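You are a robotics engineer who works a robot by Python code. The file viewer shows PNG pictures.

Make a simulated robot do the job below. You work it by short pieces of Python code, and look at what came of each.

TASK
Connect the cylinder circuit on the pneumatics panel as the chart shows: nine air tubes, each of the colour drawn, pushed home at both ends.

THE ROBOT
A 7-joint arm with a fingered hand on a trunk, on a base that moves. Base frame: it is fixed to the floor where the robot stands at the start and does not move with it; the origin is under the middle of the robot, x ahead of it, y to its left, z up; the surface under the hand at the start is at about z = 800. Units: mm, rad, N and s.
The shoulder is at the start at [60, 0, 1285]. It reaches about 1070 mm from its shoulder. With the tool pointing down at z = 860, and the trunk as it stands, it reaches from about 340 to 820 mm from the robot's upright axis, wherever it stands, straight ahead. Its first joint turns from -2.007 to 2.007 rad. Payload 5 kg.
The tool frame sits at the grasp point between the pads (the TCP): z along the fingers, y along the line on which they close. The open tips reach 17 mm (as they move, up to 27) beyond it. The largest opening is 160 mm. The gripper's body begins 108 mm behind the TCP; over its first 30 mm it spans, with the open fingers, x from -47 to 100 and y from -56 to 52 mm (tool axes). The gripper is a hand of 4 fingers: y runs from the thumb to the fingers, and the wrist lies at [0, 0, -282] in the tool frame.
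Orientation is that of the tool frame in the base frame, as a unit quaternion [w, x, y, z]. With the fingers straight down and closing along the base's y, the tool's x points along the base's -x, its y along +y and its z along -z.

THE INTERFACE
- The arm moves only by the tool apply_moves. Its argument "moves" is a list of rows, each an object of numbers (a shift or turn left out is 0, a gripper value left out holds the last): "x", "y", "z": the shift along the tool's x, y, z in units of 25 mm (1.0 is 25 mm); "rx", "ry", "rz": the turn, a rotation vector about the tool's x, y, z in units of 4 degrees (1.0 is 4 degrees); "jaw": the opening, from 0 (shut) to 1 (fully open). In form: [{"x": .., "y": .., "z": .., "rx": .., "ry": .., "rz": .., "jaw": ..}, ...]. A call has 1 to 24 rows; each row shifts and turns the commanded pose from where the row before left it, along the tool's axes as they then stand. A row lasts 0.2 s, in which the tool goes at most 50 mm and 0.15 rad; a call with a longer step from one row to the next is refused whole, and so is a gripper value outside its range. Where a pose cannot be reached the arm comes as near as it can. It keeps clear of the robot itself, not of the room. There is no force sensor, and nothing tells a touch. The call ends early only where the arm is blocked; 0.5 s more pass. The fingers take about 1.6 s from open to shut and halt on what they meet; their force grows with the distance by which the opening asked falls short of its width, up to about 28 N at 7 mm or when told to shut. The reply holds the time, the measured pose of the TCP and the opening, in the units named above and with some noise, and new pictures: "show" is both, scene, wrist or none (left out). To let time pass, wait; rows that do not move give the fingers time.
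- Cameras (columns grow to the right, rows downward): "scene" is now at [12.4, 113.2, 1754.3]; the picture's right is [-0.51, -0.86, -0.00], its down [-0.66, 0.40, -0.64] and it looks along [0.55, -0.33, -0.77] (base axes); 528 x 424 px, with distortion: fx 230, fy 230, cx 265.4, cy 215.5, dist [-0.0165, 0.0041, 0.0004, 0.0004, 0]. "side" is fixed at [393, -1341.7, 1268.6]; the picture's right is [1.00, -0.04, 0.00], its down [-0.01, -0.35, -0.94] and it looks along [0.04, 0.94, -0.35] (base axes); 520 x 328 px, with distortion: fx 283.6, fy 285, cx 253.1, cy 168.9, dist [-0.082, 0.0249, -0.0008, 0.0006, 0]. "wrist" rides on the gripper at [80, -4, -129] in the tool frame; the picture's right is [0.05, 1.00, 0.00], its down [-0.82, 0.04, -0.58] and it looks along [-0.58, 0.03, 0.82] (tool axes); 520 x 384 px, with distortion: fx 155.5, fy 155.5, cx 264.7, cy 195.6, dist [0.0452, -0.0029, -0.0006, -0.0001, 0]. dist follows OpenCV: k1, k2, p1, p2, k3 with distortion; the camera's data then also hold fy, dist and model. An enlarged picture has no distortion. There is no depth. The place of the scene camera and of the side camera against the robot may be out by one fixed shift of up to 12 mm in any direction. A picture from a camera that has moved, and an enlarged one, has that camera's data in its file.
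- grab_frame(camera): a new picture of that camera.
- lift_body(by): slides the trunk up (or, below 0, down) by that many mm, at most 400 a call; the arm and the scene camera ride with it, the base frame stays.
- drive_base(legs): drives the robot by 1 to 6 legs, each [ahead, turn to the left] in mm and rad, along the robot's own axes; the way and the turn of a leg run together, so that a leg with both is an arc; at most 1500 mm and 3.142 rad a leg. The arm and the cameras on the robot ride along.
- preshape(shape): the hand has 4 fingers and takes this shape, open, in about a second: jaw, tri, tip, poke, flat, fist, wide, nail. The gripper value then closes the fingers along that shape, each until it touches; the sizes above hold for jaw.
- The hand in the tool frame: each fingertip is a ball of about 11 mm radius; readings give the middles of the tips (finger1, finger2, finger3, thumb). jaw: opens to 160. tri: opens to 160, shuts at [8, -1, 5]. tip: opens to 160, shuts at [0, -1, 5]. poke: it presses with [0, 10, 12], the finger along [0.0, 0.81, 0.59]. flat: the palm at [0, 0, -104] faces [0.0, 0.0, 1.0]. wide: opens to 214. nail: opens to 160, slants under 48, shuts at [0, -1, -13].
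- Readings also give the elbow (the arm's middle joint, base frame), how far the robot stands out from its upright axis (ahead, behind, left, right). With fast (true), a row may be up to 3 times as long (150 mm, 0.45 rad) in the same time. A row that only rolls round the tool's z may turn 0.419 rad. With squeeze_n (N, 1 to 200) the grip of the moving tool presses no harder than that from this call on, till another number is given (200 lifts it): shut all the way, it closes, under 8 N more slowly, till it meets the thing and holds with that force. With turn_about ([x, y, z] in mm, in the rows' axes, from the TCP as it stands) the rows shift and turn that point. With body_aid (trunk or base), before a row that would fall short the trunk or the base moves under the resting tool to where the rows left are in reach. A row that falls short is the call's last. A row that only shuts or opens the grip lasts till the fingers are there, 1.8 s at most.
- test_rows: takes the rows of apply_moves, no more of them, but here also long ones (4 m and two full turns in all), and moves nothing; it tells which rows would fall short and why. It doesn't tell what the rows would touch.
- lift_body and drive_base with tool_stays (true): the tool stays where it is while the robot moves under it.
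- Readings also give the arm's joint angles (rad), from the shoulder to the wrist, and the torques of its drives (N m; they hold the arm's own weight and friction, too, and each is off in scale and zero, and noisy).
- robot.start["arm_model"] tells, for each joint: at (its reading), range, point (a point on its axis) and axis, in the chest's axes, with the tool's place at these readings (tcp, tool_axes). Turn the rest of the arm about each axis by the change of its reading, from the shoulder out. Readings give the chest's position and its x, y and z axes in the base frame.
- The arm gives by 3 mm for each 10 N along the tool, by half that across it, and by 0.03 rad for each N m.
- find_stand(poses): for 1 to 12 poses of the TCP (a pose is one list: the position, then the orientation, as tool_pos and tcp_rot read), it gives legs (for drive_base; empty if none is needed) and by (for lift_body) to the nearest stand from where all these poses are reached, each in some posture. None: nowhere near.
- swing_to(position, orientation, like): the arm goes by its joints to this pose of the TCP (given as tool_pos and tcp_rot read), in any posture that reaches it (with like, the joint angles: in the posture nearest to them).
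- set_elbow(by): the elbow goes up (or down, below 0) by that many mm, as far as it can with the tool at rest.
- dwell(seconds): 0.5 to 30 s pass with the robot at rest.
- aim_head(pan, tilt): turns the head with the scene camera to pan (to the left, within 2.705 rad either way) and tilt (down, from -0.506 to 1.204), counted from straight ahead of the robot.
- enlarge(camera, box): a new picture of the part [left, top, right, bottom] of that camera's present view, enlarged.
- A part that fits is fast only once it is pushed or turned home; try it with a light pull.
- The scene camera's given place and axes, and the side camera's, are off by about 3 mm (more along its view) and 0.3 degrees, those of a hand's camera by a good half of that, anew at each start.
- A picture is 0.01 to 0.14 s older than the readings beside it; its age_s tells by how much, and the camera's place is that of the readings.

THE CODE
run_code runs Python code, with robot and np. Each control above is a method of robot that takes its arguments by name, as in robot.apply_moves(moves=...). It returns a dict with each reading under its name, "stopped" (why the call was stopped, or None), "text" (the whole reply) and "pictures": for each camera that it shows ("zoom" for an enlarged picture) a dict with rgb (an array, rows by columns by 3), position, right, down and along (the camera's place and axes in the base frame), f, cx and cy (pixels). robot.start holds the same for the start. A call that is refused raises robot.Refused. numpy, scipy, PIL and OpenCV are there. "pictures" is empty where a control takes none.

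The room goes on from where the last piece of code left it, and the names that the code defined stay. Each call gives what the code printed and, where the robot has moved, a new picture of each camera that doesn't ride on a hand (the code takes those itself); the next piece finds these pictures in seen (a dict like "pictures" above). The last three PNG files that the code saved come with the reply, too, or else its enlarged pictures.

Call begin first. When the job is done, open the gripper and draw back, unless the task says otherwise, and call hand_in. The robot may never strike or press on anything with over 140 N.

Request:
begin()

```text
The code runs in /workdir/runs/start0.
time: 0.0
tool_pos: [282.9, -564.8, 1211.0]
tcp_rot: [0.0, 0.0, 1.0, 0.0]
width: 160.1
shape: jaw
fingertips: [[30.0, 89.7, 8.0], [-0.3, 89.9, 7.0], [-30.1, 90.2, 7.4], [0.4, -91.3, 4.5]]
joint angles: [0.771, 0.597, -0.63, 1.424, -0.065, 1.466, 2.854]
joint torques: [0.21, -25.13, -5.84, -12.25, -0.27, -0.11, 0.21]
elbow: [218.5, -187.1, 1587.4]
trunk travel left (down, up): [-894.0, 96.0]
robot x, y, heading: [-1.7, 0.1, -0.002]
stands out: [345.0, 302.0, 345.0, 673.0]
chest position: [0.2, 0.1, 1285.0]
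chest axes: [[1.0, 0.0, 0.0], [0.0, 1.0, 0.0001], [0.0, -0.0001, 1.0]]
head pan, tilt: [-0.539, 0.88]
at 0 s; pictures: scene, side
```

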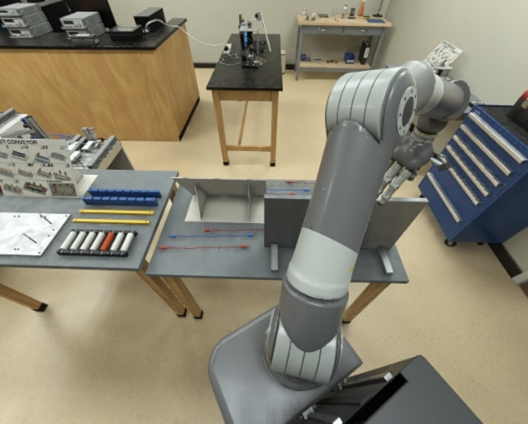

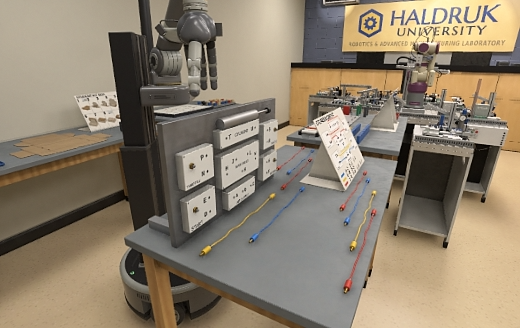

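```python
import json
from PIL import Image
print(robot.start.keys())
print(robot.start['arm_model'])
def save(p,name):
    Image.fromarray(np.asarray(p['rgb']).astype(np.uint8)).save(name)
r=robot.enlarge(camera='side',box=[140,80,290,260]); print(r['text']); save(r['pictures']['zoom'],'a.png')
r=robot.enlarge(camera='side',box=[280,95,390,205]); save(r['pictures']['zoom'],'b.png')
r=robot.enlarge(camera='side',box=[180,130,400,310]); save(r['pictures']['zoom'],'c.png')
print({k:v for k,v in r['pictures']['zoom'].items() if k!='rgb'}, r['pictures']['zoom']['rgb'].shape)
```

```text
dict_keys(['stopped', 'text', 'time', 'tool_pos', 'tcp_rot', 'width', 'shape', 'fingertips', 'joint angles', 'joint torques', 'elbow', 'trunk travel left (down, up)', 'robot x, y, heading', 'stands out', 'chest position', 'chest axes', 'head pan, tilt', 'pictures', 'arm_model'])
{'at': [0.77091, 0.5976, -0.62971, 1.42367, -0.06458, 1.46573, 2.85396], 'range': [[-1.95477, 1.95477], [-0.31416, 2.70526], [-2.56563, 2.56563], [0.03491, 2.56563], [-2.86234, 2.86234], [-2.86234, 2.86234], [-3.00197, 3.00197]], 'point': [[60.0, 0.1, -99.9], [60.0, 0.2, 0.1], [106.8, -45.3, 96.0], [218.8, -186.6, 301.9], [250.3, -314.5, 295.6], [284.3, -564.7, 207.7], [284.3, -564.7, 137.7]], 'axis': [[0.0, -0.0001, -1.0], [0.6967, 0.7173, -0.0001], [0.4036, -0.392, 0.8267], [0.9123, 0.2405, -0.3314], [0.1274, -0.9359, -0.3285], [0.8303, -0.2458, -0.5001], [-0.0001, -0.0003, -1.0]], 'slides': [False, False, False, False, False, False, False], 'tcp': [284.3, -564.8, -74.0], 'tool_axes': [[-1.0, 0.0, 0.0001], [0.0, 1.0, -0.0003], [-0.0001, -0.0003, -1.0]]}
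1.79 times; it has an f, cx and cy of its own
{'position': array([  393. , -1341.7,  1268.6]), 'right': array([ 0.9991, -0.0426,  0.    ]), 'down': array([-0.0149, -0.3495, -0.9368]), 'along': array([ 0.0399,  0.936 , -0.3499]), 'f': 500.2, 'cx': 191.5, 'cy': 69.6, 'age_s': 0.127} (327, 520, 3)
at 0 s; pictures: a.png, b.png, c.png
```

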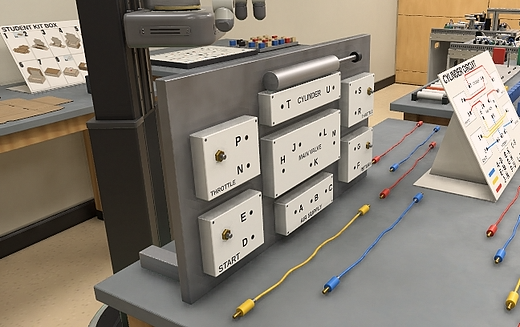

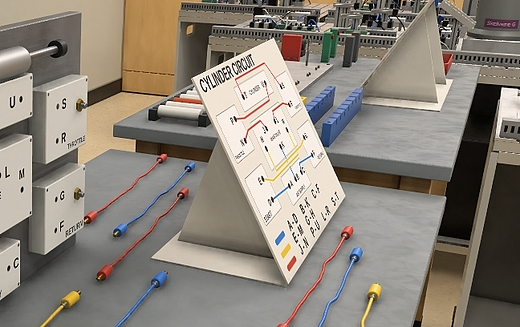

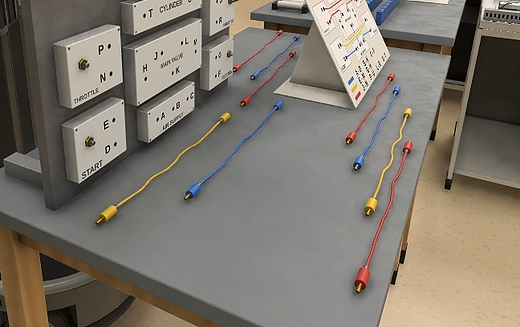

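```python
import cv2
pics={}
pics['s0']=robot.start['pictures']['scene']; pics['side']=robot.start['pictures']['side']
print({k:v for k,v in pics['s0'].items() if k!='rgb'})
ims=[]
for i,(pan,tilt) in enumerate([(0.3,0.7),(-1.4,0.8),(-2.5,0.8),(1.6,0.8)]):
    r=robot.aim_head(pan=pan,tilt=tilt); p=r['pictures']['scene']; pics['h%d'%i]=p; ims.append(p['rgb'])
    print({k:v for k,v in p.items() if k!='rgb'})
Image.fromarray(np.vstack([np.hstack(ims[:2]),np.hstack(ims[2:])])).save('a.png')
r=robot.grab_frame(camera='wrist'); save(r['pictures']['wrist'],'b.png'); pics['w0']=r['pictures']['wrist']
print({k:v for k,v in pics['w0'].items() if k!='rgb'})
```

```text
{'position': array([  12.4,  113.2, 1754.3]), 'right': array([-5.131e-01, -8.583e-01, -1.000e-04]), 'down': array([-0.6616,  0.3956, -0.637 ]), 'along': array([ 0.5468, -0.3268, -0.7709]), 'f': 230.0, 'cx': 265.4, 'cy': 215.5, 'fy': 230.0, 'dist': array([-0.0165,  0.0041,  0.0004,  0.0004,  0.    ]), 'model': 'radial', 'age_s': 0.121}
{'position': array([  30. ,  184.1, 1770.3]), 'right': array([ 2.942e-01, -9.557e-01, -1.000e-04]), 'down': array([-0.616 , -0.1895, -0.7646]), 'along': array([ 0.7308,  0.225 , -0.6445]), 'f': 230.0, 'cx': 265.4, 'cy': 215.5, 'fy': 230.0, 'dist': array([-0.0165,  0.0041,  0.0004,  0.0004,  0.    ]), 'model': 'radial', 'age_s': 0.114}
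{'position': array([ -44.8,   68.6, 1761.3]), 'right': array([-0.9855, -0.1696,  0.    ]), 'down': array([-0.1216,  0.7065, -0.6972]), 'along': array([ 0.1182, -0.6871, -0.7169]), 'f': 230.0, 'cx': 265.4, 'cy': 215.5, 'fy': 230.0, 'dist': array([-0.0165,  0.0041,  0.0004,  0.0004,  0.    ]), 'model': 'radial', 'age_s': 0.109}
{'position': array([-131.3,  103.1, 1761.3]), 'right': array([-5.981e-01,  8.014e-01,  1.000e-04]), 'down': array([ 0.5743,  0.4288, -0.6973]), 'along': array([-0.5589, -0.417 , -0.7168]), 'f': 230.0, 'cx': 265.4, 'cy': 215.5, 'fy': 230.0, 'dist': array([-0.0165,  0.0041,  0.0004,  0.0004,  0.    ]), 'model': 'radial', 'age_s': 0.104}
{'position': array([ -62.5,  245.4, 1761.3]), 'right': array([0.9996, 0.0292, 0.    ]), 'down': array([ 0.0209, -0.7161, -0.6977]), 'along': array([-0.0204,  0.6974, -0.7164]), 'f': 230.0, 'cx': 265.4, 'cy': 215.5, 'fy': 230.0, 'dist': array([-0.0165,  0.0041,  0.0004,  0.0004,  0.    ]), 'model': 'radial', 'age_s': 0.098}
{'position': array([ 203.5, -570.4, 1341.3]), 'right': array([-5.190e-02,  9.987e-01,  3.000e-04]), 'down': array([0.8155, 0.0422, 0.5773]), 'along': array([ 0.5765,  0.0302, -0.8166]), 'f': 155.5, 'cx': 264.7, 'cy': 195.6, 'fy': 155.5, 'dist': array([ 0.0452, -0.0029, -0.0006, -0.0001,  0.    ]), 'model': 'radial', 'age_s': 0.103}
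at 9 s; pictures: scene, side, a.png, b.png
```

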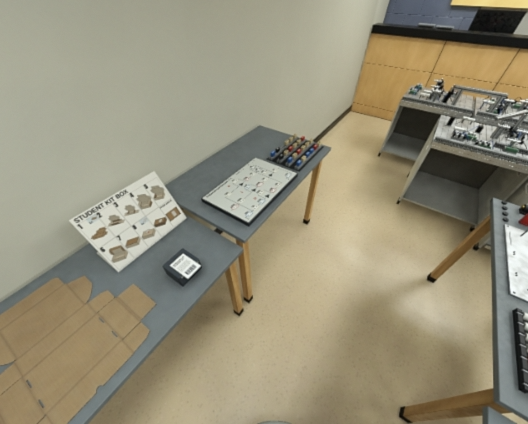

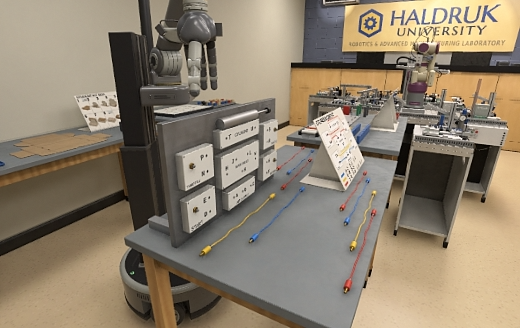

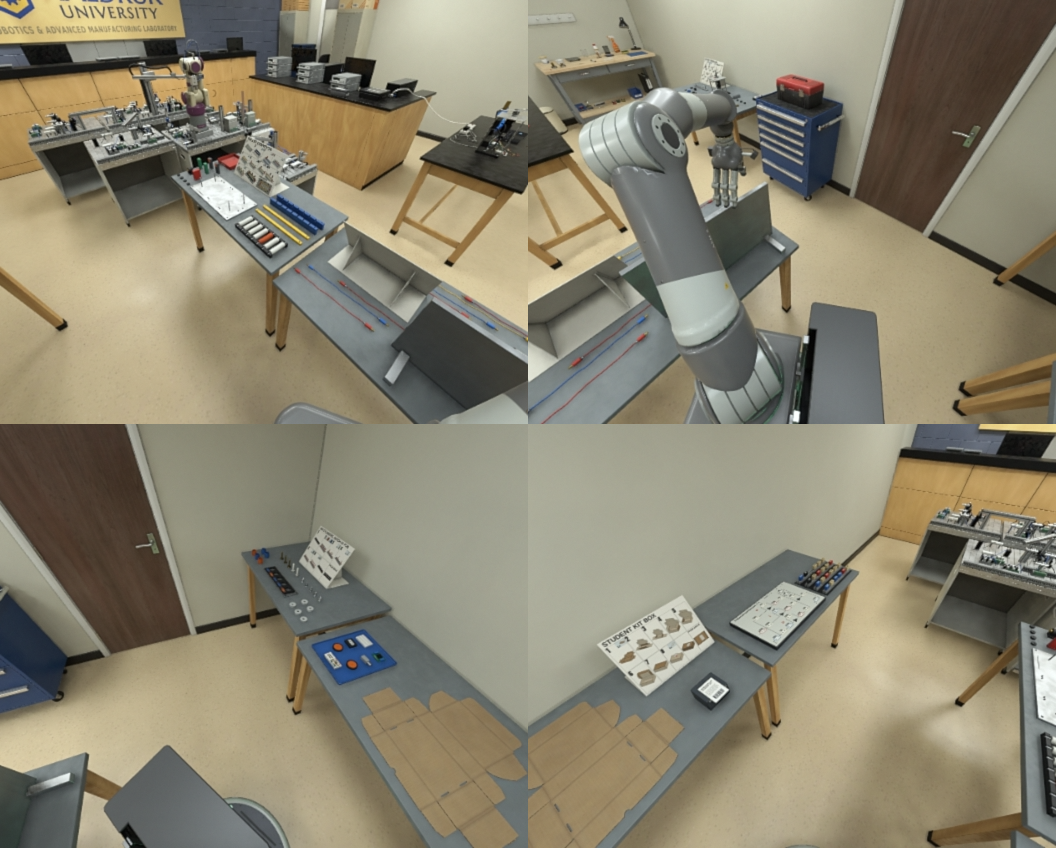

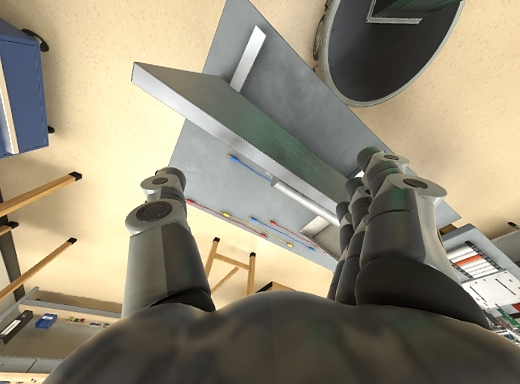

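```python
lib = r'''
import numpy as np, cv2
from PIL import Image
from scipy.spatial.transform import Rotation as Rot
def save(p,name):
    Image.fromarray(np.asarray(p['rgb'] if isinstance(p,dict) else p).astype(np.uint8)).save(name)
def KD(p):
    K=np.array([[p['f'],0,p['cx']],[0,p.get('fy',p['f']),p['cy']],[0,0,1.]])
    D=np.array(p.get('dist',np.zeros(5)),float)
    R=np.array([p['right'],p['down'],p['along']],float)
    return K,D,R,np.array(p['position'],float)
def proj(p,P):
    K,D,R,c=KD(p); P=np.asarray(P,float); sh=P.shape[:-1]
    Q=(P.reshape(-1,3)-c)@R.T
    z=Q[:,2]; bad=z<1e-3; z=np.where(bad,1,z)
    x=Q[:,0]/z;y=Q[:,1]/z;r2=x*x+y*y
    bad|=r2>5
    k=1+D[0]*r2+D[1]*r2**2+D[4]*r2**3
    xd=x*k+2*D[2]*x*y+D[3]*(r2+2*x*x); yd=y*k+D[2]*(r2+2*y*y)+2*D[3]*x*y
    uv=np.stack([K[0,0]*xd+K[0,2],K[1,1]*yd+K[1,2]],-1); uv[bad]=-1e4
    return uv.reshape(sh+(2,))
def ray(p,uv):
    K,D,R,c=KD(p)
    n=cv2.undistortPointsIter(np.array(uv,float).reshape(-1,1,2),K,D,None,None,(3,50,1e-9)).reshape(-1,2)
    d=np.c_[n,np.ones(len(n))]@R
    d/=np.linalg.norm(d,axis=1)[:,None]
    return c,(d[0] if np.ndim(uv)==1 else d)
def onz(p,uv,z):
    c,d=ray(p,uv); t=(z-c[2])/d[...,2]; return c+d*np.asarray(t)[...,None]
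def onplane(p,uv,P0,n):
    c,d=ray(p,uv); t=((P0-c)@n)/(d@n); return c+d*np.asarray(t)[...,None]
def tri(obs):
    A=np.zeros((3,3));b=np.zeros(3)
    for p,uv in obs:
        c,d=ray(p,uv); M=np.eye(3)-np.outer(d,d); A+=M;b+=M@c
    X=np.linalg.solve(A,b)
    return X,[np.round(proj(p,X)-np.array(uv),1) for p,uv in obs]
def warp(p,O,U,V,w,h,interp=cv2.INTER_CUBIC):
    j,i=np.meshgrid(np.arange(w),np.arange(h))
    P=np.array(O)+j[...,None]*np.array(U)+i[...,None]*np.array(V)
    uv=proj(p,P).astype(np.float32)
    return cv2.remap(np.ascontiguousarray(p['rgb']),uv[...,0],uv[...,1],interp)
def topdown(p,z,x0,x1,y0,y1,s,grid=500):
    w=int((x1-x0)/s);h=int((y1-y0)/s)
    im=warp(p,[x0,y1,z],[s,0,0],[0,-s,0],w,h)
    if grid:
        for x in range(int(np.ceil(x0/grid))*grid,int(x1),grid):
            u=int((x-x0)/s);cv2.line(im,(u,0),(u,h),(0,255,0),1);cv2.putText(im,str(x),(u+2,12),0,0.4,(255,0,0),1)
        for y in range(int(np.ceil(y0/grid))*grid,int(y1),grid):
            v=int((y1-y)/s);cv2.line(im,(0,v),(w,v),(0,255,0),1);cv2.putText(im,str(y),(2,v-2),0,0.4,(255,0,0),1)
    return im
def q2R(q): return Rot.from_quat([q[1],q[2],q[3],q[0]]).as_matrix()
def R2q(R):
    q=Rot.from_matrix(R).as_quat(); return [float(q[3]),float(q[0]),float(q[1]),float(q[2])]
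'''
open('lib.py','w').write(lib); exec(lib)
np.set_printoptions(precision=1,suppress=True,linewidth=160)
a=[topdown(pics[k],800,-1500,2500,-2500,1500,7) for k in ['s0','h0','h1','side']]
save(np.vstack([np.hstack(a[:2]),np.hstack(a[2:])]),'a.png')
a=[topdown(pics[k],0,-2000,3500,-3500,2000,9) for k in ['s0','h0','h1','h2']]
save(np.vstack([np.hstack(a[:2]),np.hstack(a[2:])]),'b.png')
```

```text
at 9 s; pictures: a.png, b.png
```

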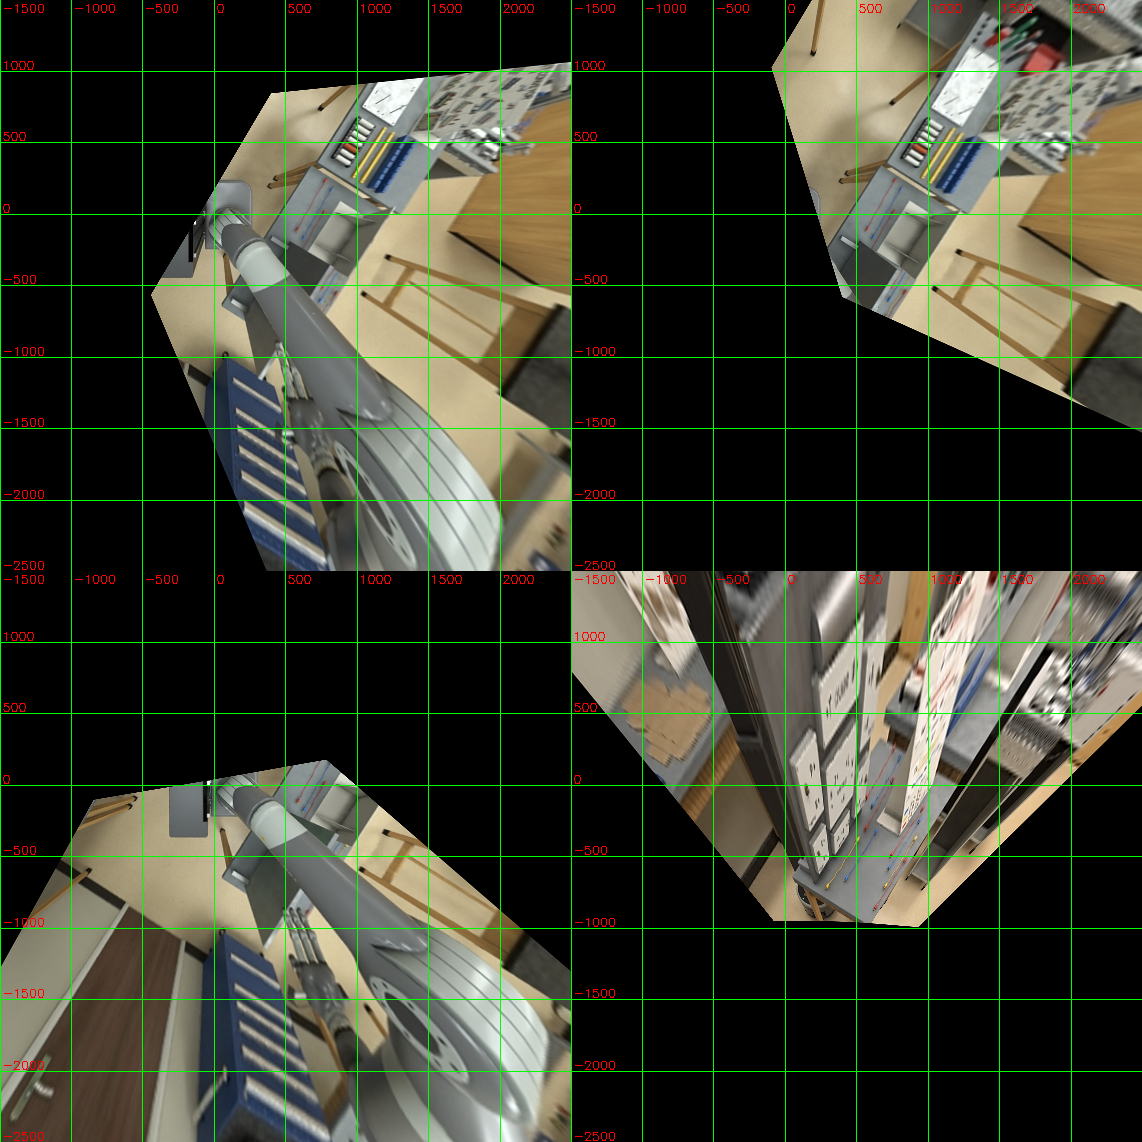

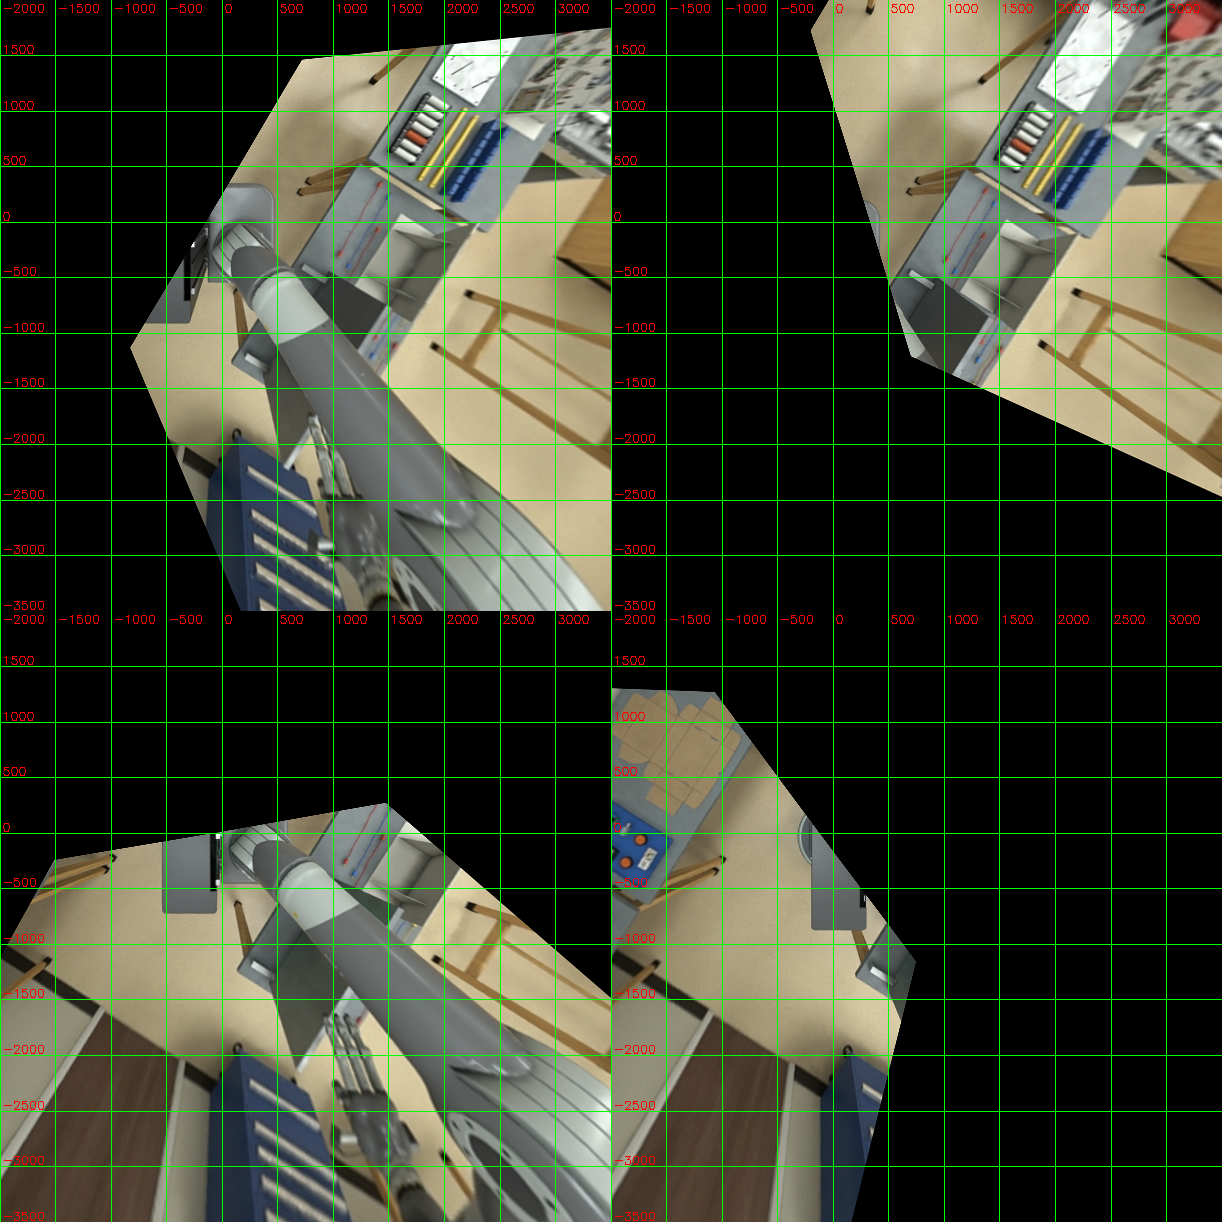

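```python
import time
lib2=r'''
AM=robot.start['arm_model']
Q0=np.array(AM['at']);PT=np.array(AM['point']);AX=np.array(AM['axis']);AX/=np.linalg.norm(AX,axis=1)[:,None];RG=np.array(AM['range'])
T0=np.array(AM['tcp']);R0=np.array(AM['tool_axes']).T
def fk(q,allp=False):
    R=np.eye(3);t=np.zeros(3);pts=[];axs=[]
    for i in range(7):
        p=R@PT[i]+t;a=R@AX[i];pts.append(p);axs.append(a)
        Ri=Rot.from_rotvec(a*(q[i]-Q0[i])).as_matrix()
        R=Ri@R;t=Ri@(t-p)+p
    if allp: return R@T0+t,R@R0,np.array(pts),np.array(axs)
    return R@T0+t,R@R0
S={'r':robot.start}
def upd(r):
    if 'tool_pos' in r: S['r']=r
    if r.get('stopped'): print('STOPPED',r['stopped'])
    return r
def pose():
    r=S['r'];return np.array(r['tool_pos'],float),q2R(r['tcp_rot'])
def chest():
    r=S['r'];return np.array(r['chest position'],float),np.array(r['chest axes'],float).T
def st():
    r=S['r']
    print({k:r[k] for k in ['time','tool_pos','tcp_rot','width','joint angles','robot x, y, heading','chest position','elbow'] if k in r})
'''
open('lib2.py','w').write(lib2); exec(lib2)
r=upd(robot.dwell(seconds=0.5)); print(r['text'])
print(fk(r['joint angles'],True))
for q in ([0]*7,):
    print(fk(q,True))
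```

```text
time: 9.7
tool_pos: [282.9, -564.8, 1211.0]
tcp_rot: [0.0, 0.0, 1.0, 0.0]
width: 160.1
shape: jaw
fingertips: [[30.0, 89.7, 8.0], [-0.3, 89.9, 7.0], [-30.1, 90.2, 7.4], [0.4, -91.3, 4.5]]
joint angles: [0.771, 0.597, -0.63, 1.424, -0.065, 1.466, 2.854]
joint torques: [0.16, -25.33, -5.63, -11.36, -0.3, -0.09, 0.04]
elbow: [218.5, -187.1, 1587.4]
trunk travel left (down, up): [-894.0, 96.0]
robot x, y, heading: [-1.7, 0.1, -0.002]
stands out: [345.0, 302.0, 345.0, 673.0]
chest position: [0.3, 0.1, 1285.0]
chest axes: [[1.0, 0.0, 0.0], [0.0, 1.0, 0.0001], [0.0, -0.0001, 1.0]]
head pan, tilt: [1.6, 0.799]
(array([ 284. , -564.8,  -73.7]), array([[-1.,  0., -0.],
       [ 0.,  1., -0.],
       [ 0., -0., -1.]]), array([[  60. ,    0.1,  -99.9],
       [  60. ,    0.2,    0.1],
       [ 106.8,  -45.3,   96. ],
       [ 218.6, -186.5,  302.1],
       [ 250.1, -314.4,  295.8],
       [ 284. , -564.6,  208. ],
       [ 284. , -564.6,  138. ]]), array([[ 0. , -0. , -1. ],
       [ 0.7,  0.7, -0. ],
       [ 0.4, -0.4,  0.8],
       [ 0.9,  0.2, -0.3],
       [ 0.1, -0.9, -0.3],
       [ 0.8, -0.2, -0.5],
       [-0. , -0. , -1. ]]))
(array([  60. ,    0.2, 1061.8]), array([[-0., -1., -0.],
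       [ 1., -0.,  0.],
       [-0., -0.,  1.]]), array([[ 60. ,   0.1, -99.9],
       [ 59.9,   0.2,   0.1],
       [ 59.9,   0.1, 116.1],
       [ 99.5,   0.1, 386.9],
       [ 59.9,   0.2, 512.7],
       [ 60. ,   0.2, 780.1],
       [ 60. ,   0.2, 850.1]]), array([[ 0. , -0. , -1. ],
       [-0. ,  1. , -0. ],
       [ 0. ,  0. ,  1. ],
       [-0. ,  1. , -0. ],
       [-0. ,  0. ,  1. ],
       [-0. ,  0.9,  0.5],
       [-0. ,  0. ,  1. ]]))
at 10 s; pictures: scene, side
```

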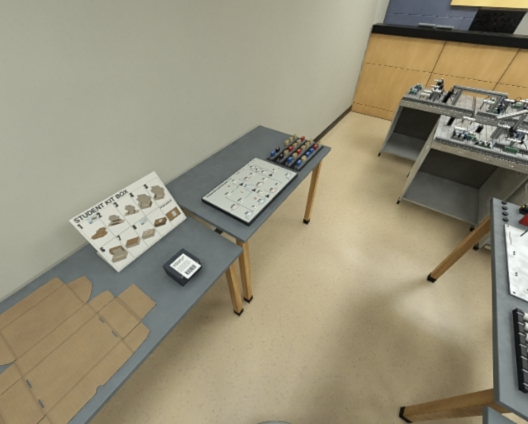

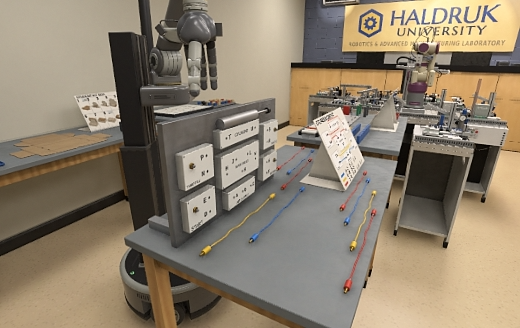

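```python
lib3=r'''
def mkrows(P0,R0_,way,step=30,astep=0.12):
    rows=[];P=np.array(P0,float);R=np.array(R0_)
    for (P1,R1) in way:
        P1=np.array(P1,float); R1=R if R1 is None else R1
        rv=Rot.from_matrix(R.T@R1).as_rotvec()
        n=int(max(1,np.ceil(np.linalg.norm(P1-P)/step),np.ceil(np.linalg.norm(rv)/astep)))
        dP=(P1-P)/n; dr=rv/n
        for i in range(n):
            d=R.T@dP/25; a=np.degrees(dr)/4
            rows.append(dict(x=float(d[0]),y=float(d[1]),z=float(d[2]),rx=float(a[0]),ry=float(a[1]),rz=float(a[2])))
            R=R@Rot.from_rotvec(dr).as_matrix();P=P+dP
    return rows
def run(rows,show=None,**kw):
    r=None
    for i in range(0,len(rows),24):
        last=i+24>=len(rows)
        k=dict(kw)
        if last and show: k['show']=show
        r=upd(robot.apply_moves(moves=rows[i:i+24],**k))
        if r.get('stopped') or 'short' in r['text']:
            print(r['text'][:400]); break
    return r
def goto(P,R=None,step=30,astep=0.12,show=None,**kw):
    P0,Rc=pose()
    return run(mkrows(P0,Rc,[(P,R)],step,astep),show,**kw)
def Rz(a): return Rot.from_rotvec([0,0,a]).as_matrix()
RD=np.diag([-1.,1,-1])
'''
open('lib3.py','w').write(lib3); exec(lib3)
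r=upd(robot.lift_body(by=90)); st()
P,R=pose()
rows=mkrows(P,R,[([400,-250,1310],Rz(0.6)@R),([400,-30,1310],Rz(1.1)@R)])
print(len(rows)); print(robot.test_rows(moves=rows)['text'])
```

```text
{'time': 11.3, 'tool_pos': [284.7, -565.7, 1300.4], 'tcp_rot': [0.0, 0.0, 1.0, 0.0], 'width': 160.1, 'joint angles': [0.771, 0.599, -0.628, 1.422, -0.065, 1.464, 2.855], 'robot x, y, heading': [-1.7, 0.1, -0.002], 'chest position': [-0.8, -0.1, 1375.1], 'elbow': [216.6, -189.2, 1675.0]}
20
every row is in reach
fingertips at the last pose, as now bent (base frame): [[306.0, -15.0, 1304.0], [320.0, 12.0, 1304.0], [333.0, 38.0, 1304.0], [482.0, -71.0, 1306.0]]
at 11 s; pictures: scene, side
```

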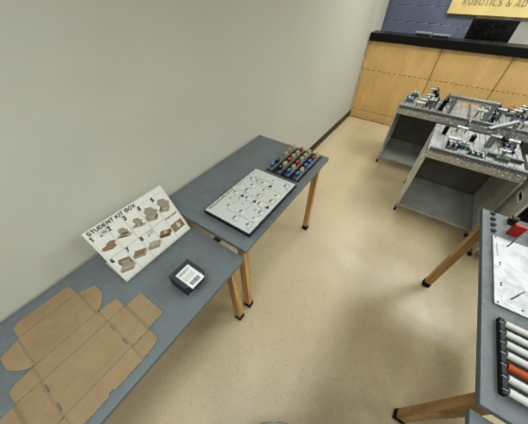

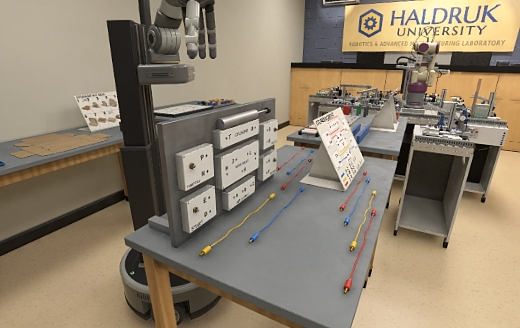

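```python
r=run(rows); print(r['text'])
r=upd(robot.aim_head(pan=-1.0,tilt=0.85)); pics['h4']=r['pictures']['scene']; save(pics['h4'],'a.png')
r=upd(robot.aim_head(pan=-1.7,tilt=0.85)); pics['h5']=r['pictures']['scene']
a=[topdown(pics[k],z,-1500,3000,-3000,1000,8) for k,z in [('h4',0),('h5',0),('h4',800),('h5',800)]]
save(np.vstack([np.hstack(a[:2]),np.hstack(a[2:])]),'b.png')
```

```text
time: 16.3
tool_pos: [399.1, -28.8, 1310.1]
tcp_rot: [0.001, -0.523, 0.852, 0.0]
width: 160.1
shape: jaw
fingertips: [[29.8, 89.7, 6.1], [-0.2, 89.3, 6.0], [-30.5, 89.6, 7.2], [0.4, -91.3, 4.5]]
joint angles: [-1.602, 0.548, -1.981, 2.265, 0.154, 1.384, 2.548]
joint torques: [0.41, -5.12, -6.89, -11.83, -0.23, 0.0, 0.03]
elbow: [89.1, 191.1, 1712.5]
joints allow a turn about the tool's z of: [2.094, -5.76]
trunk travel left (down, up): [-984.0, 6.0]
robot x, y, heading: [-1.7, 0.1, -0.002]
stands out: [501.0, 302.0, 345.0, 345.0]
chest position: [-0.7, -0.4, 1374.6]
chest axes: [[1.0, 0.0, -0.0003], [0.0, 1.0, 0.0005], [0.0003, -0.0005, 1.0]]
head pan, tilt: [1.6, 0.799]
at 21 s; pictures: scene, side, a.png, b.png
```

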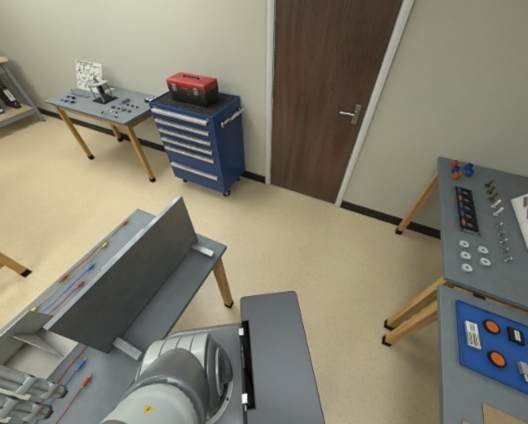

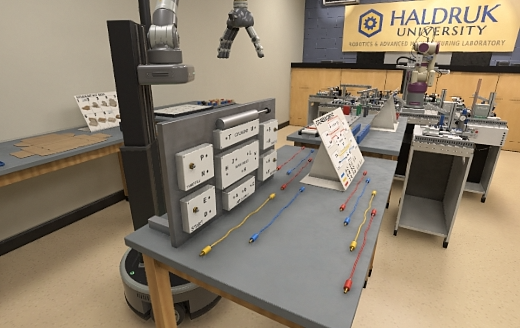

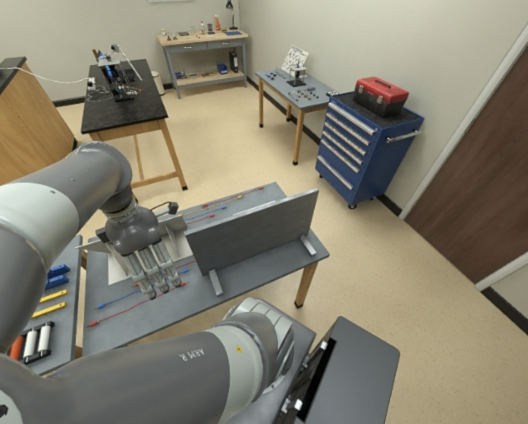

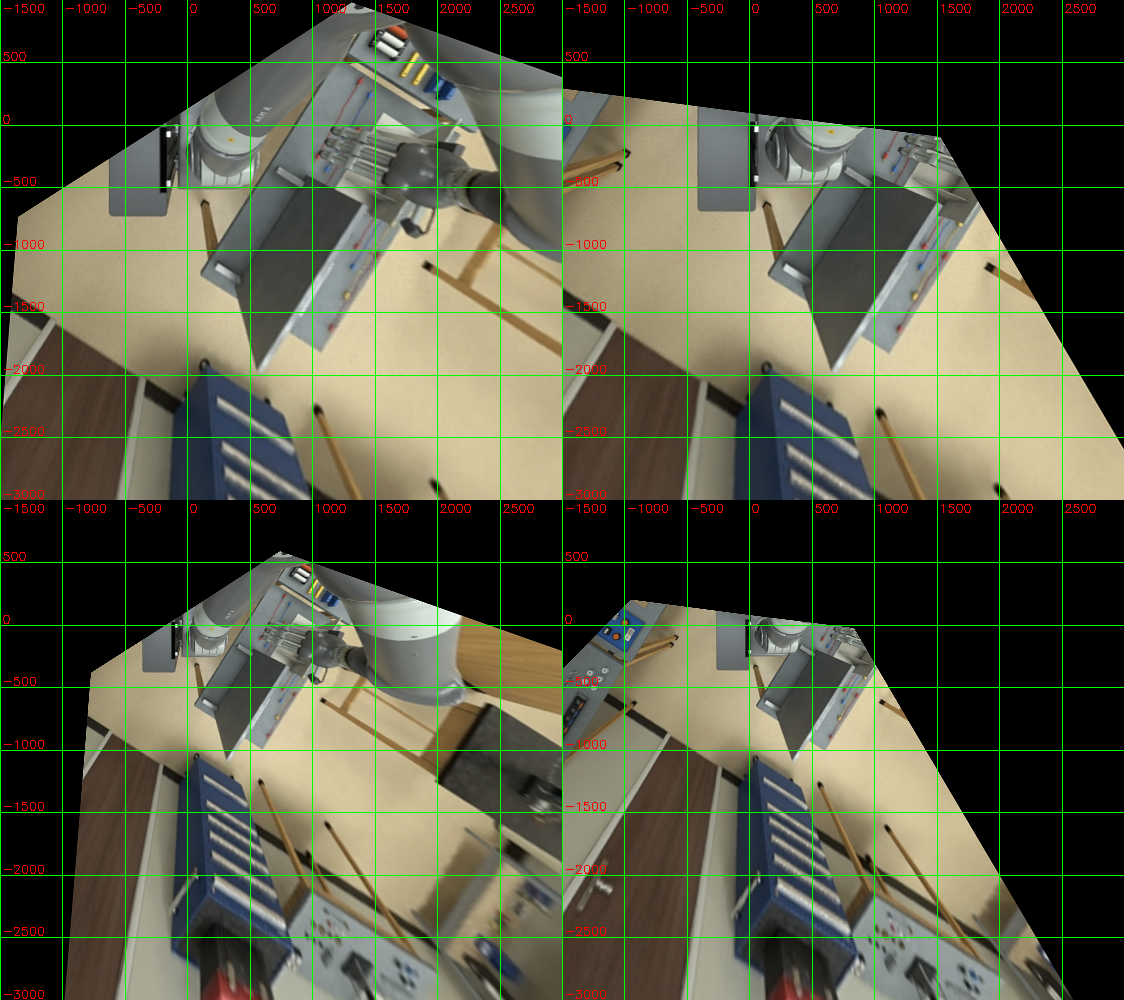

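```python
for k,uvs in [('h4',[(329,256),(277,182)]),('h0',[(275,280),(346,223)]),('side',[(124,238)])]:
    for uv in uvs: print(k,onz(pics[k],uv,800))
TH=np.radians(58)
Uh=np.array([np.cos(TH),np.sin(TH),0]);Vh=np.array([np.sin(TH),-np.cos(TH),0])
def uv_(P): return np.array([P[:2]@Uh[:2],P[:2]@Vh[:2]])
for uv in [(226,193),(184,181),(153,181),(92,158)]: print(uv_(onz(pics['h5'],uv,0)))
r=upd(robot.drive_base(legs=[[-180,0],[0,np.radians(-122)],[500,0]])); print(r['text'])
r=upd(robot.aim_head(pan=1.0,tilt=0.8))
```

```text
h4 [  49.  -630.5  800. ]
h4 [ 582.  -991.7  800. ]
h0 [674.  333.1 800. ]
h0 [1209.7   15.1  800. ]
side [  47.8 -642.3  800. ]
[-1574.3  1143.5]
[-1543.8  1728. ]
[-1384.   2078.9]
[-1408.6  3205.8]
time: 29.9
tool_pos: [-665.8, -756.6, 1310.1]
tcp_rot: [0.002, 0.484, 0.875, -0.001]
width: 160.1
shape: jaw
fingertips: [[29.8, 89.7, 6.1], [-0.2, 89.3, 6.0], [-30.5, 89.6, 7.2], [0.4, -91.3, 4.5]]
joint angles: [-1.6, 0.548, -1.979, 2.265, 0.154, 1.386, 2.546]
joint torques: [0.52, -5.84, -7.17, -11.5, -0.34, -0.04, 0.16]
elbow: [-318.4, -604.8, 1713.8]
trunk travel left (down, up): [-984.0, 6.0]
robot x, y, heading: [-437.3, -428.8, -2.112]
stands out: [501.0, 302.0, 345.0, 345.0]
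chest position: [-437.2, -430.2, 1374.8]
chest axes: [[-0.5132, -0.8582, -0.0005], [0.8582, -0.5132, -0.0001], [-0.0002, -0.0005, 1.0]]
head pan, tilt: [-1.698, 0.85]
at 33 s; pictures: scene, side
```

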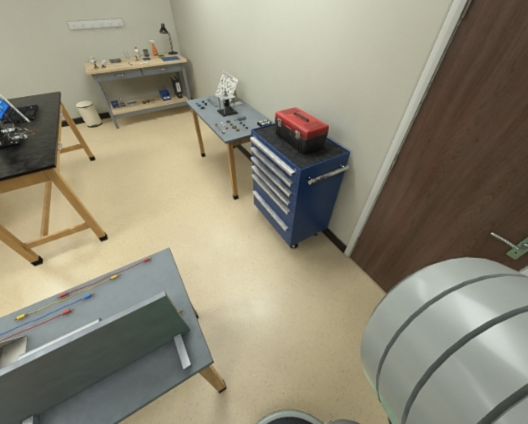

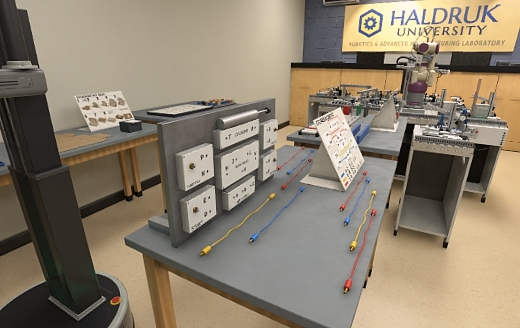

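```python
TH=np.radians(57.3)
Uh=np.array([np.cos(TH),np.sin(TH),0]);Vh=np.array([np.sin(TH),-np.cos(TH),0]);Zh=np.array([0,0,1.])
def base(): 
    b=S['r']['robot x, y, heading']; return uv_(np.array(b)), b[2]
def wrap(a): return (a+np.pi)%(2*np.pi)-np.pi
b,h=base(); print(b,h)
r=upd(robot.drive_base(legs=[[b[0]+1010,0],[0,wrap(TH-np.pi/2-h)]])); print(base())
r=upd(robot.aim_head(pan=-0.3,tilt=0.8)); save(r['pictures']['scene'],'a.png')
b,h=base()
r=upd(robot.drive_base(legs=[[0,wrap(TH-np.pi/2-h)],[900,0]])); print(base()); save(r['pictures']['scene'],'b.png')
```

```text
[-597.  -136.4] -2.112
(array([-1014.6,  -116.6]), -0.537)
(array([-1010.1,   785.4]), -0.572)
at 46 s; pictures: scene, side, a.png, b.png
```

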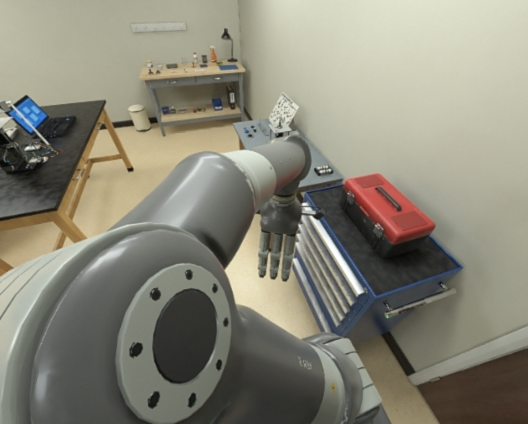

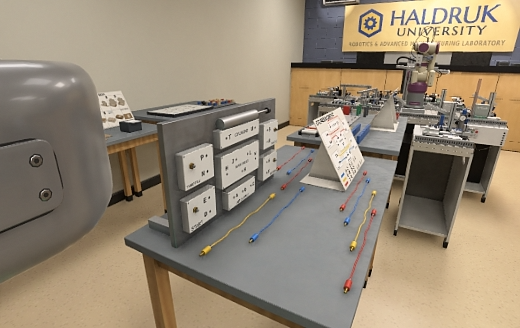

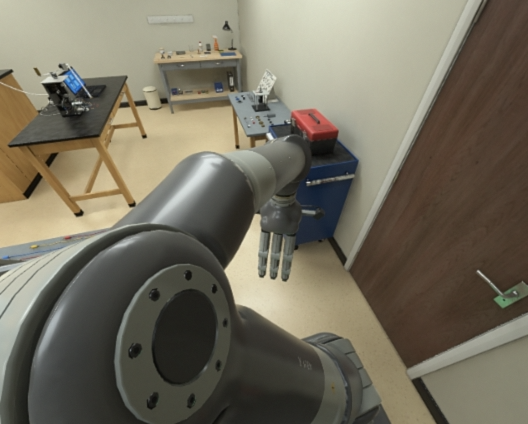

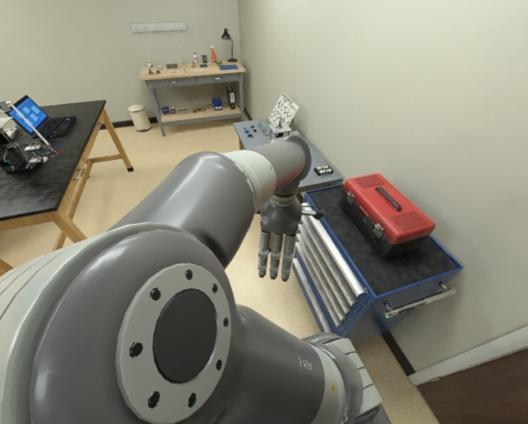

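```python
b,h=base()
r=upd(robot.drive_base(legs=[[1520-b[1],0],[0,wrap(TH-h)]])); print(base())
r=upd(robot.aim_head(pan=0.6,tilt=0.7)); save(r['pictures']['scene'],'a.png'); pics['h6']=r['pictures']['scene']
r=upd(robot.aim_head(pan=-0.5,tilt=0.7)); save(r['pictures']['scene'],'b.png')
```

```text
(array([-1014.7,  1525.9]), 0.999)
at 57 s; pictures: scene, side, a.png, b.png
```

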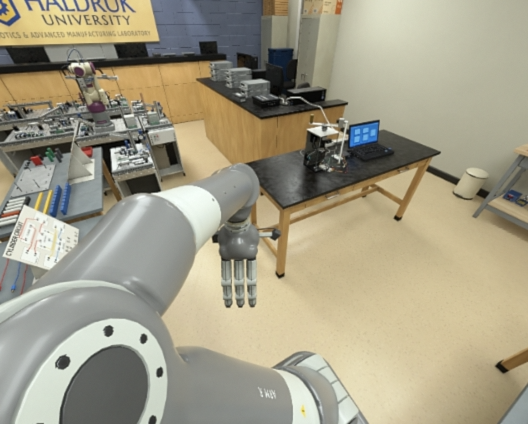

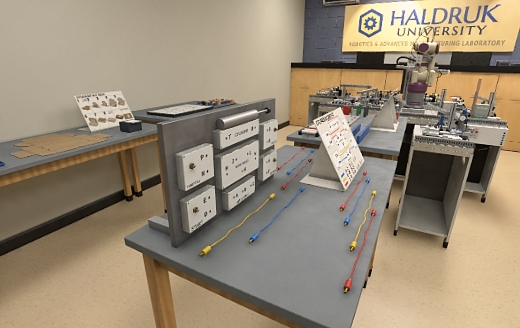

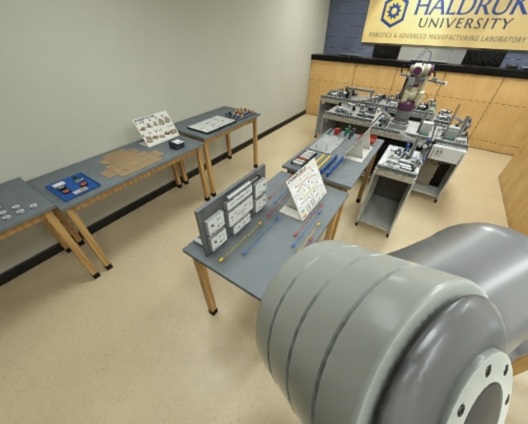

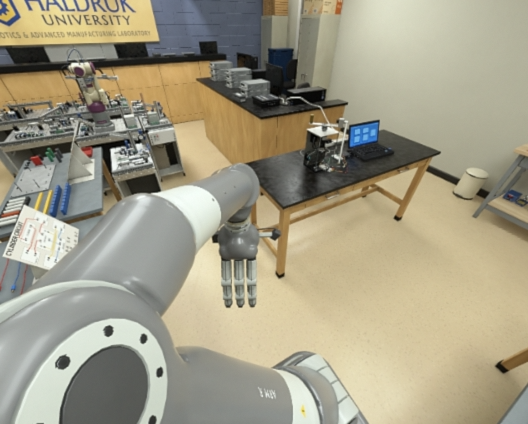

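```python
b,h=base()
r=upd(robot.drive_base(legs=[[-50-b[0],0],[0,np.pi/2]])); print(base()); st()
def myik(P,R,q0,w=None,it=200,qpref=None):
    c,C=chest(); Pc=C.T@(np.array(P)-c); Rc=C.T@R
    return ikc(Pc,Rc,q0,it,qpref)
def ikc(Pc,Rc,q0,it=200,qpref=None):
    q=np.array(q0,float)
    for k in range(it):
        p,Rm,pts,axs=fk(q,True)
        e=np.r_[(Pc-p)/300,Rot.from_matrix(Rc@Rm.T).as_rotvec()]
        J=np.vstack([np.cross(axs,p-pts).T/300,axs.T])
        Ji=J.T@np.linalg.inv(J@J.T+1e-3*np.eye(6))
        dq=Ji@e
        if qpref is not None and k<it-20: dq+=(np.eye(7)-Ji@J)@(np.array(qpref)-q)*0.2
        m=np.abs(dq).max()
        if m>0.3: dq*=0.3/m
        q=np.clip(q+dq,RG[:,0]+0.03,RG[:,1]-0.03)
        if m<1e-4: break
    return q,np.linalg.norm(e)
c,C=chest()
qs=[1.0,0.6,-0.63,1.6,-0.06,1.4,0.5]
p,Rm=fk(qs); print(p,Rm)
```

```text
(array([ -55.8, 1525. ]), 2.561)
{'time': 65.7, 'tool_pos': [930.5, -631.3, 1310.0], 'tcp_rot': [-0.001, 0.967, 0.257, -0.001], 'width': 160.1, 'joint angles': [-1.599, 0.552, -1.977, 2.267, 0.159, 1.388, 2.545], 'robot x, y, heading': [1253.2, -870.8, 2.561], 'chest position': [1249.4, -873.6, 1375.0], 'elbow': [1068.5, -981.6, 1714.5]}
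[ 120.2 -544.8 -134.9] [[ 0.5 -0.9 -0. ]
 [-0.9 -0.5  0.1]
 [-0.1 -0.  -1. ]]
at 66 s; pictures: scene, side
```

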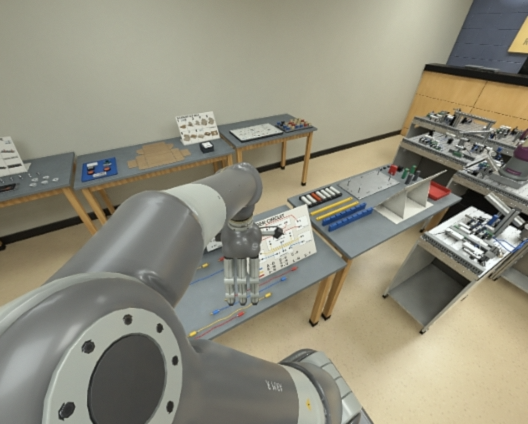

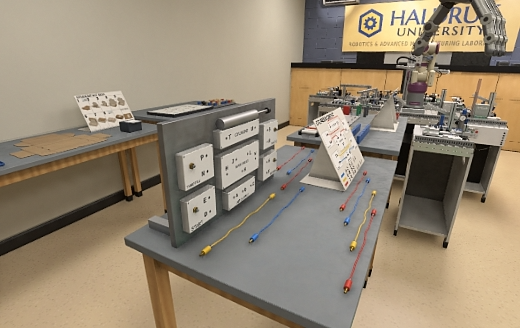

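```python
c,C=chest()
Pt=c+C@np.array([250,-560,-70]); Rt=C@RD
q,e=myik(Pt,Rt,Q0); print(q,e)
try:
    r=upd(robot.swing_to(position=list(Pt),orientation=R2q(Rt),like=list(q))); print(r['text'])
except robot.Refused as ex: print(ex)
r=upd(robot.aim_head(pan=0.0,tilt=0.7)); pics['h7']=r['pictures']['scene']
```

```text
[ 0.8  0.6 -0.6  1.5 -0.1  1.4  2.8] 2.2108298743461974e-05
time: 73.3
tool_pos: [1347.3, -268.4, 1304.7]
tcp_rot: [0.0, 0.958, -0.286, -0.001]
width: 160.1
shape: jaw
fingertips: [[29.8, 89.7, 6.1], [-0.2, 89.3, 6.0], [-30.5, 89.6, 7.2], [0.4, -91.3, 4.5]]
joint angles: [0.768, 0.557, -0.682, 1.492, -0.049, 1.449, 2.791]
joint torques: [0.21, -23.52, -6.61, -12.83, -0.34, -0.29, 0.17]
elbow: [1173.0, -608.0, 1685.1]
trunk travel left (down, up): [-984.0, 6.0]
robot x, y, heading: [1253.2, -870.8, 2.56]
stands out: [312.0, 302.0, 345.0, 666.0]
chest position: [1249.3, -873.1, 1375.1]
chest axes: [[-0.8348, 0.5505, -0.0002], [-0.5505, -0.8348, 0.0], [-0.0002, 0.0002, 1.0]]
head pan, tilt: [-0.499, 0.7]
at 75 s; pictures: scene, side
```

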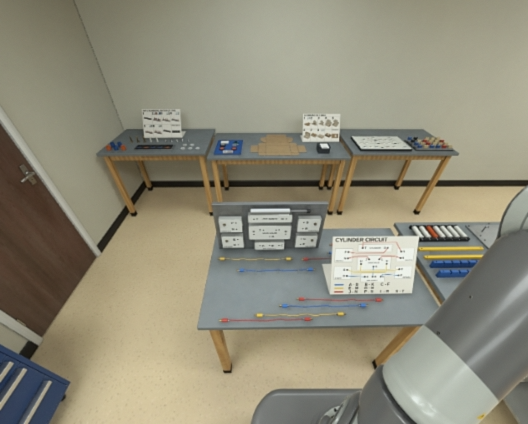

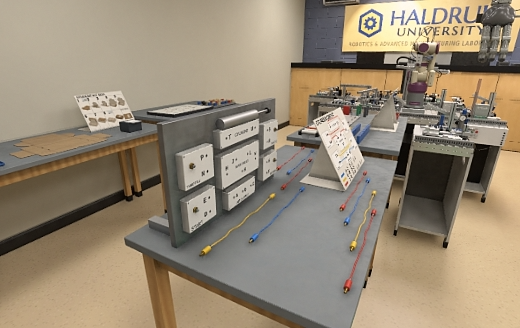

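```python
def zoom(cam,box,name=None):
    r=robot.enlarge(camera=cam,box=[int(round(x)) for x in box]); p=r['pictures']['zoom']
    if name: save(p,name)
    return p
def up(im,k): 
    im=im['rgb'] if isinstance(im,dict) else im
    return cv2.resize(np.ascontiguousarray(im),None,fx=k,fy=k,interpolation=cv2.INTER_CUBIC)
pics['chart1']=zoom('scene',[326,228,422,300]); save(up(pics['chart1'],2),'a.png')
pics['panel1']=zoom('scene',[208,185,332,275]); save(up(pics['panel1'],2),'b.png')
pics['tab1']=zoom('scene',[190,190,440,340]); save(up(pics['tab1'],2),'c.png')
```

```text
at 75 s; pictures: a.png, b.png, c.png
```

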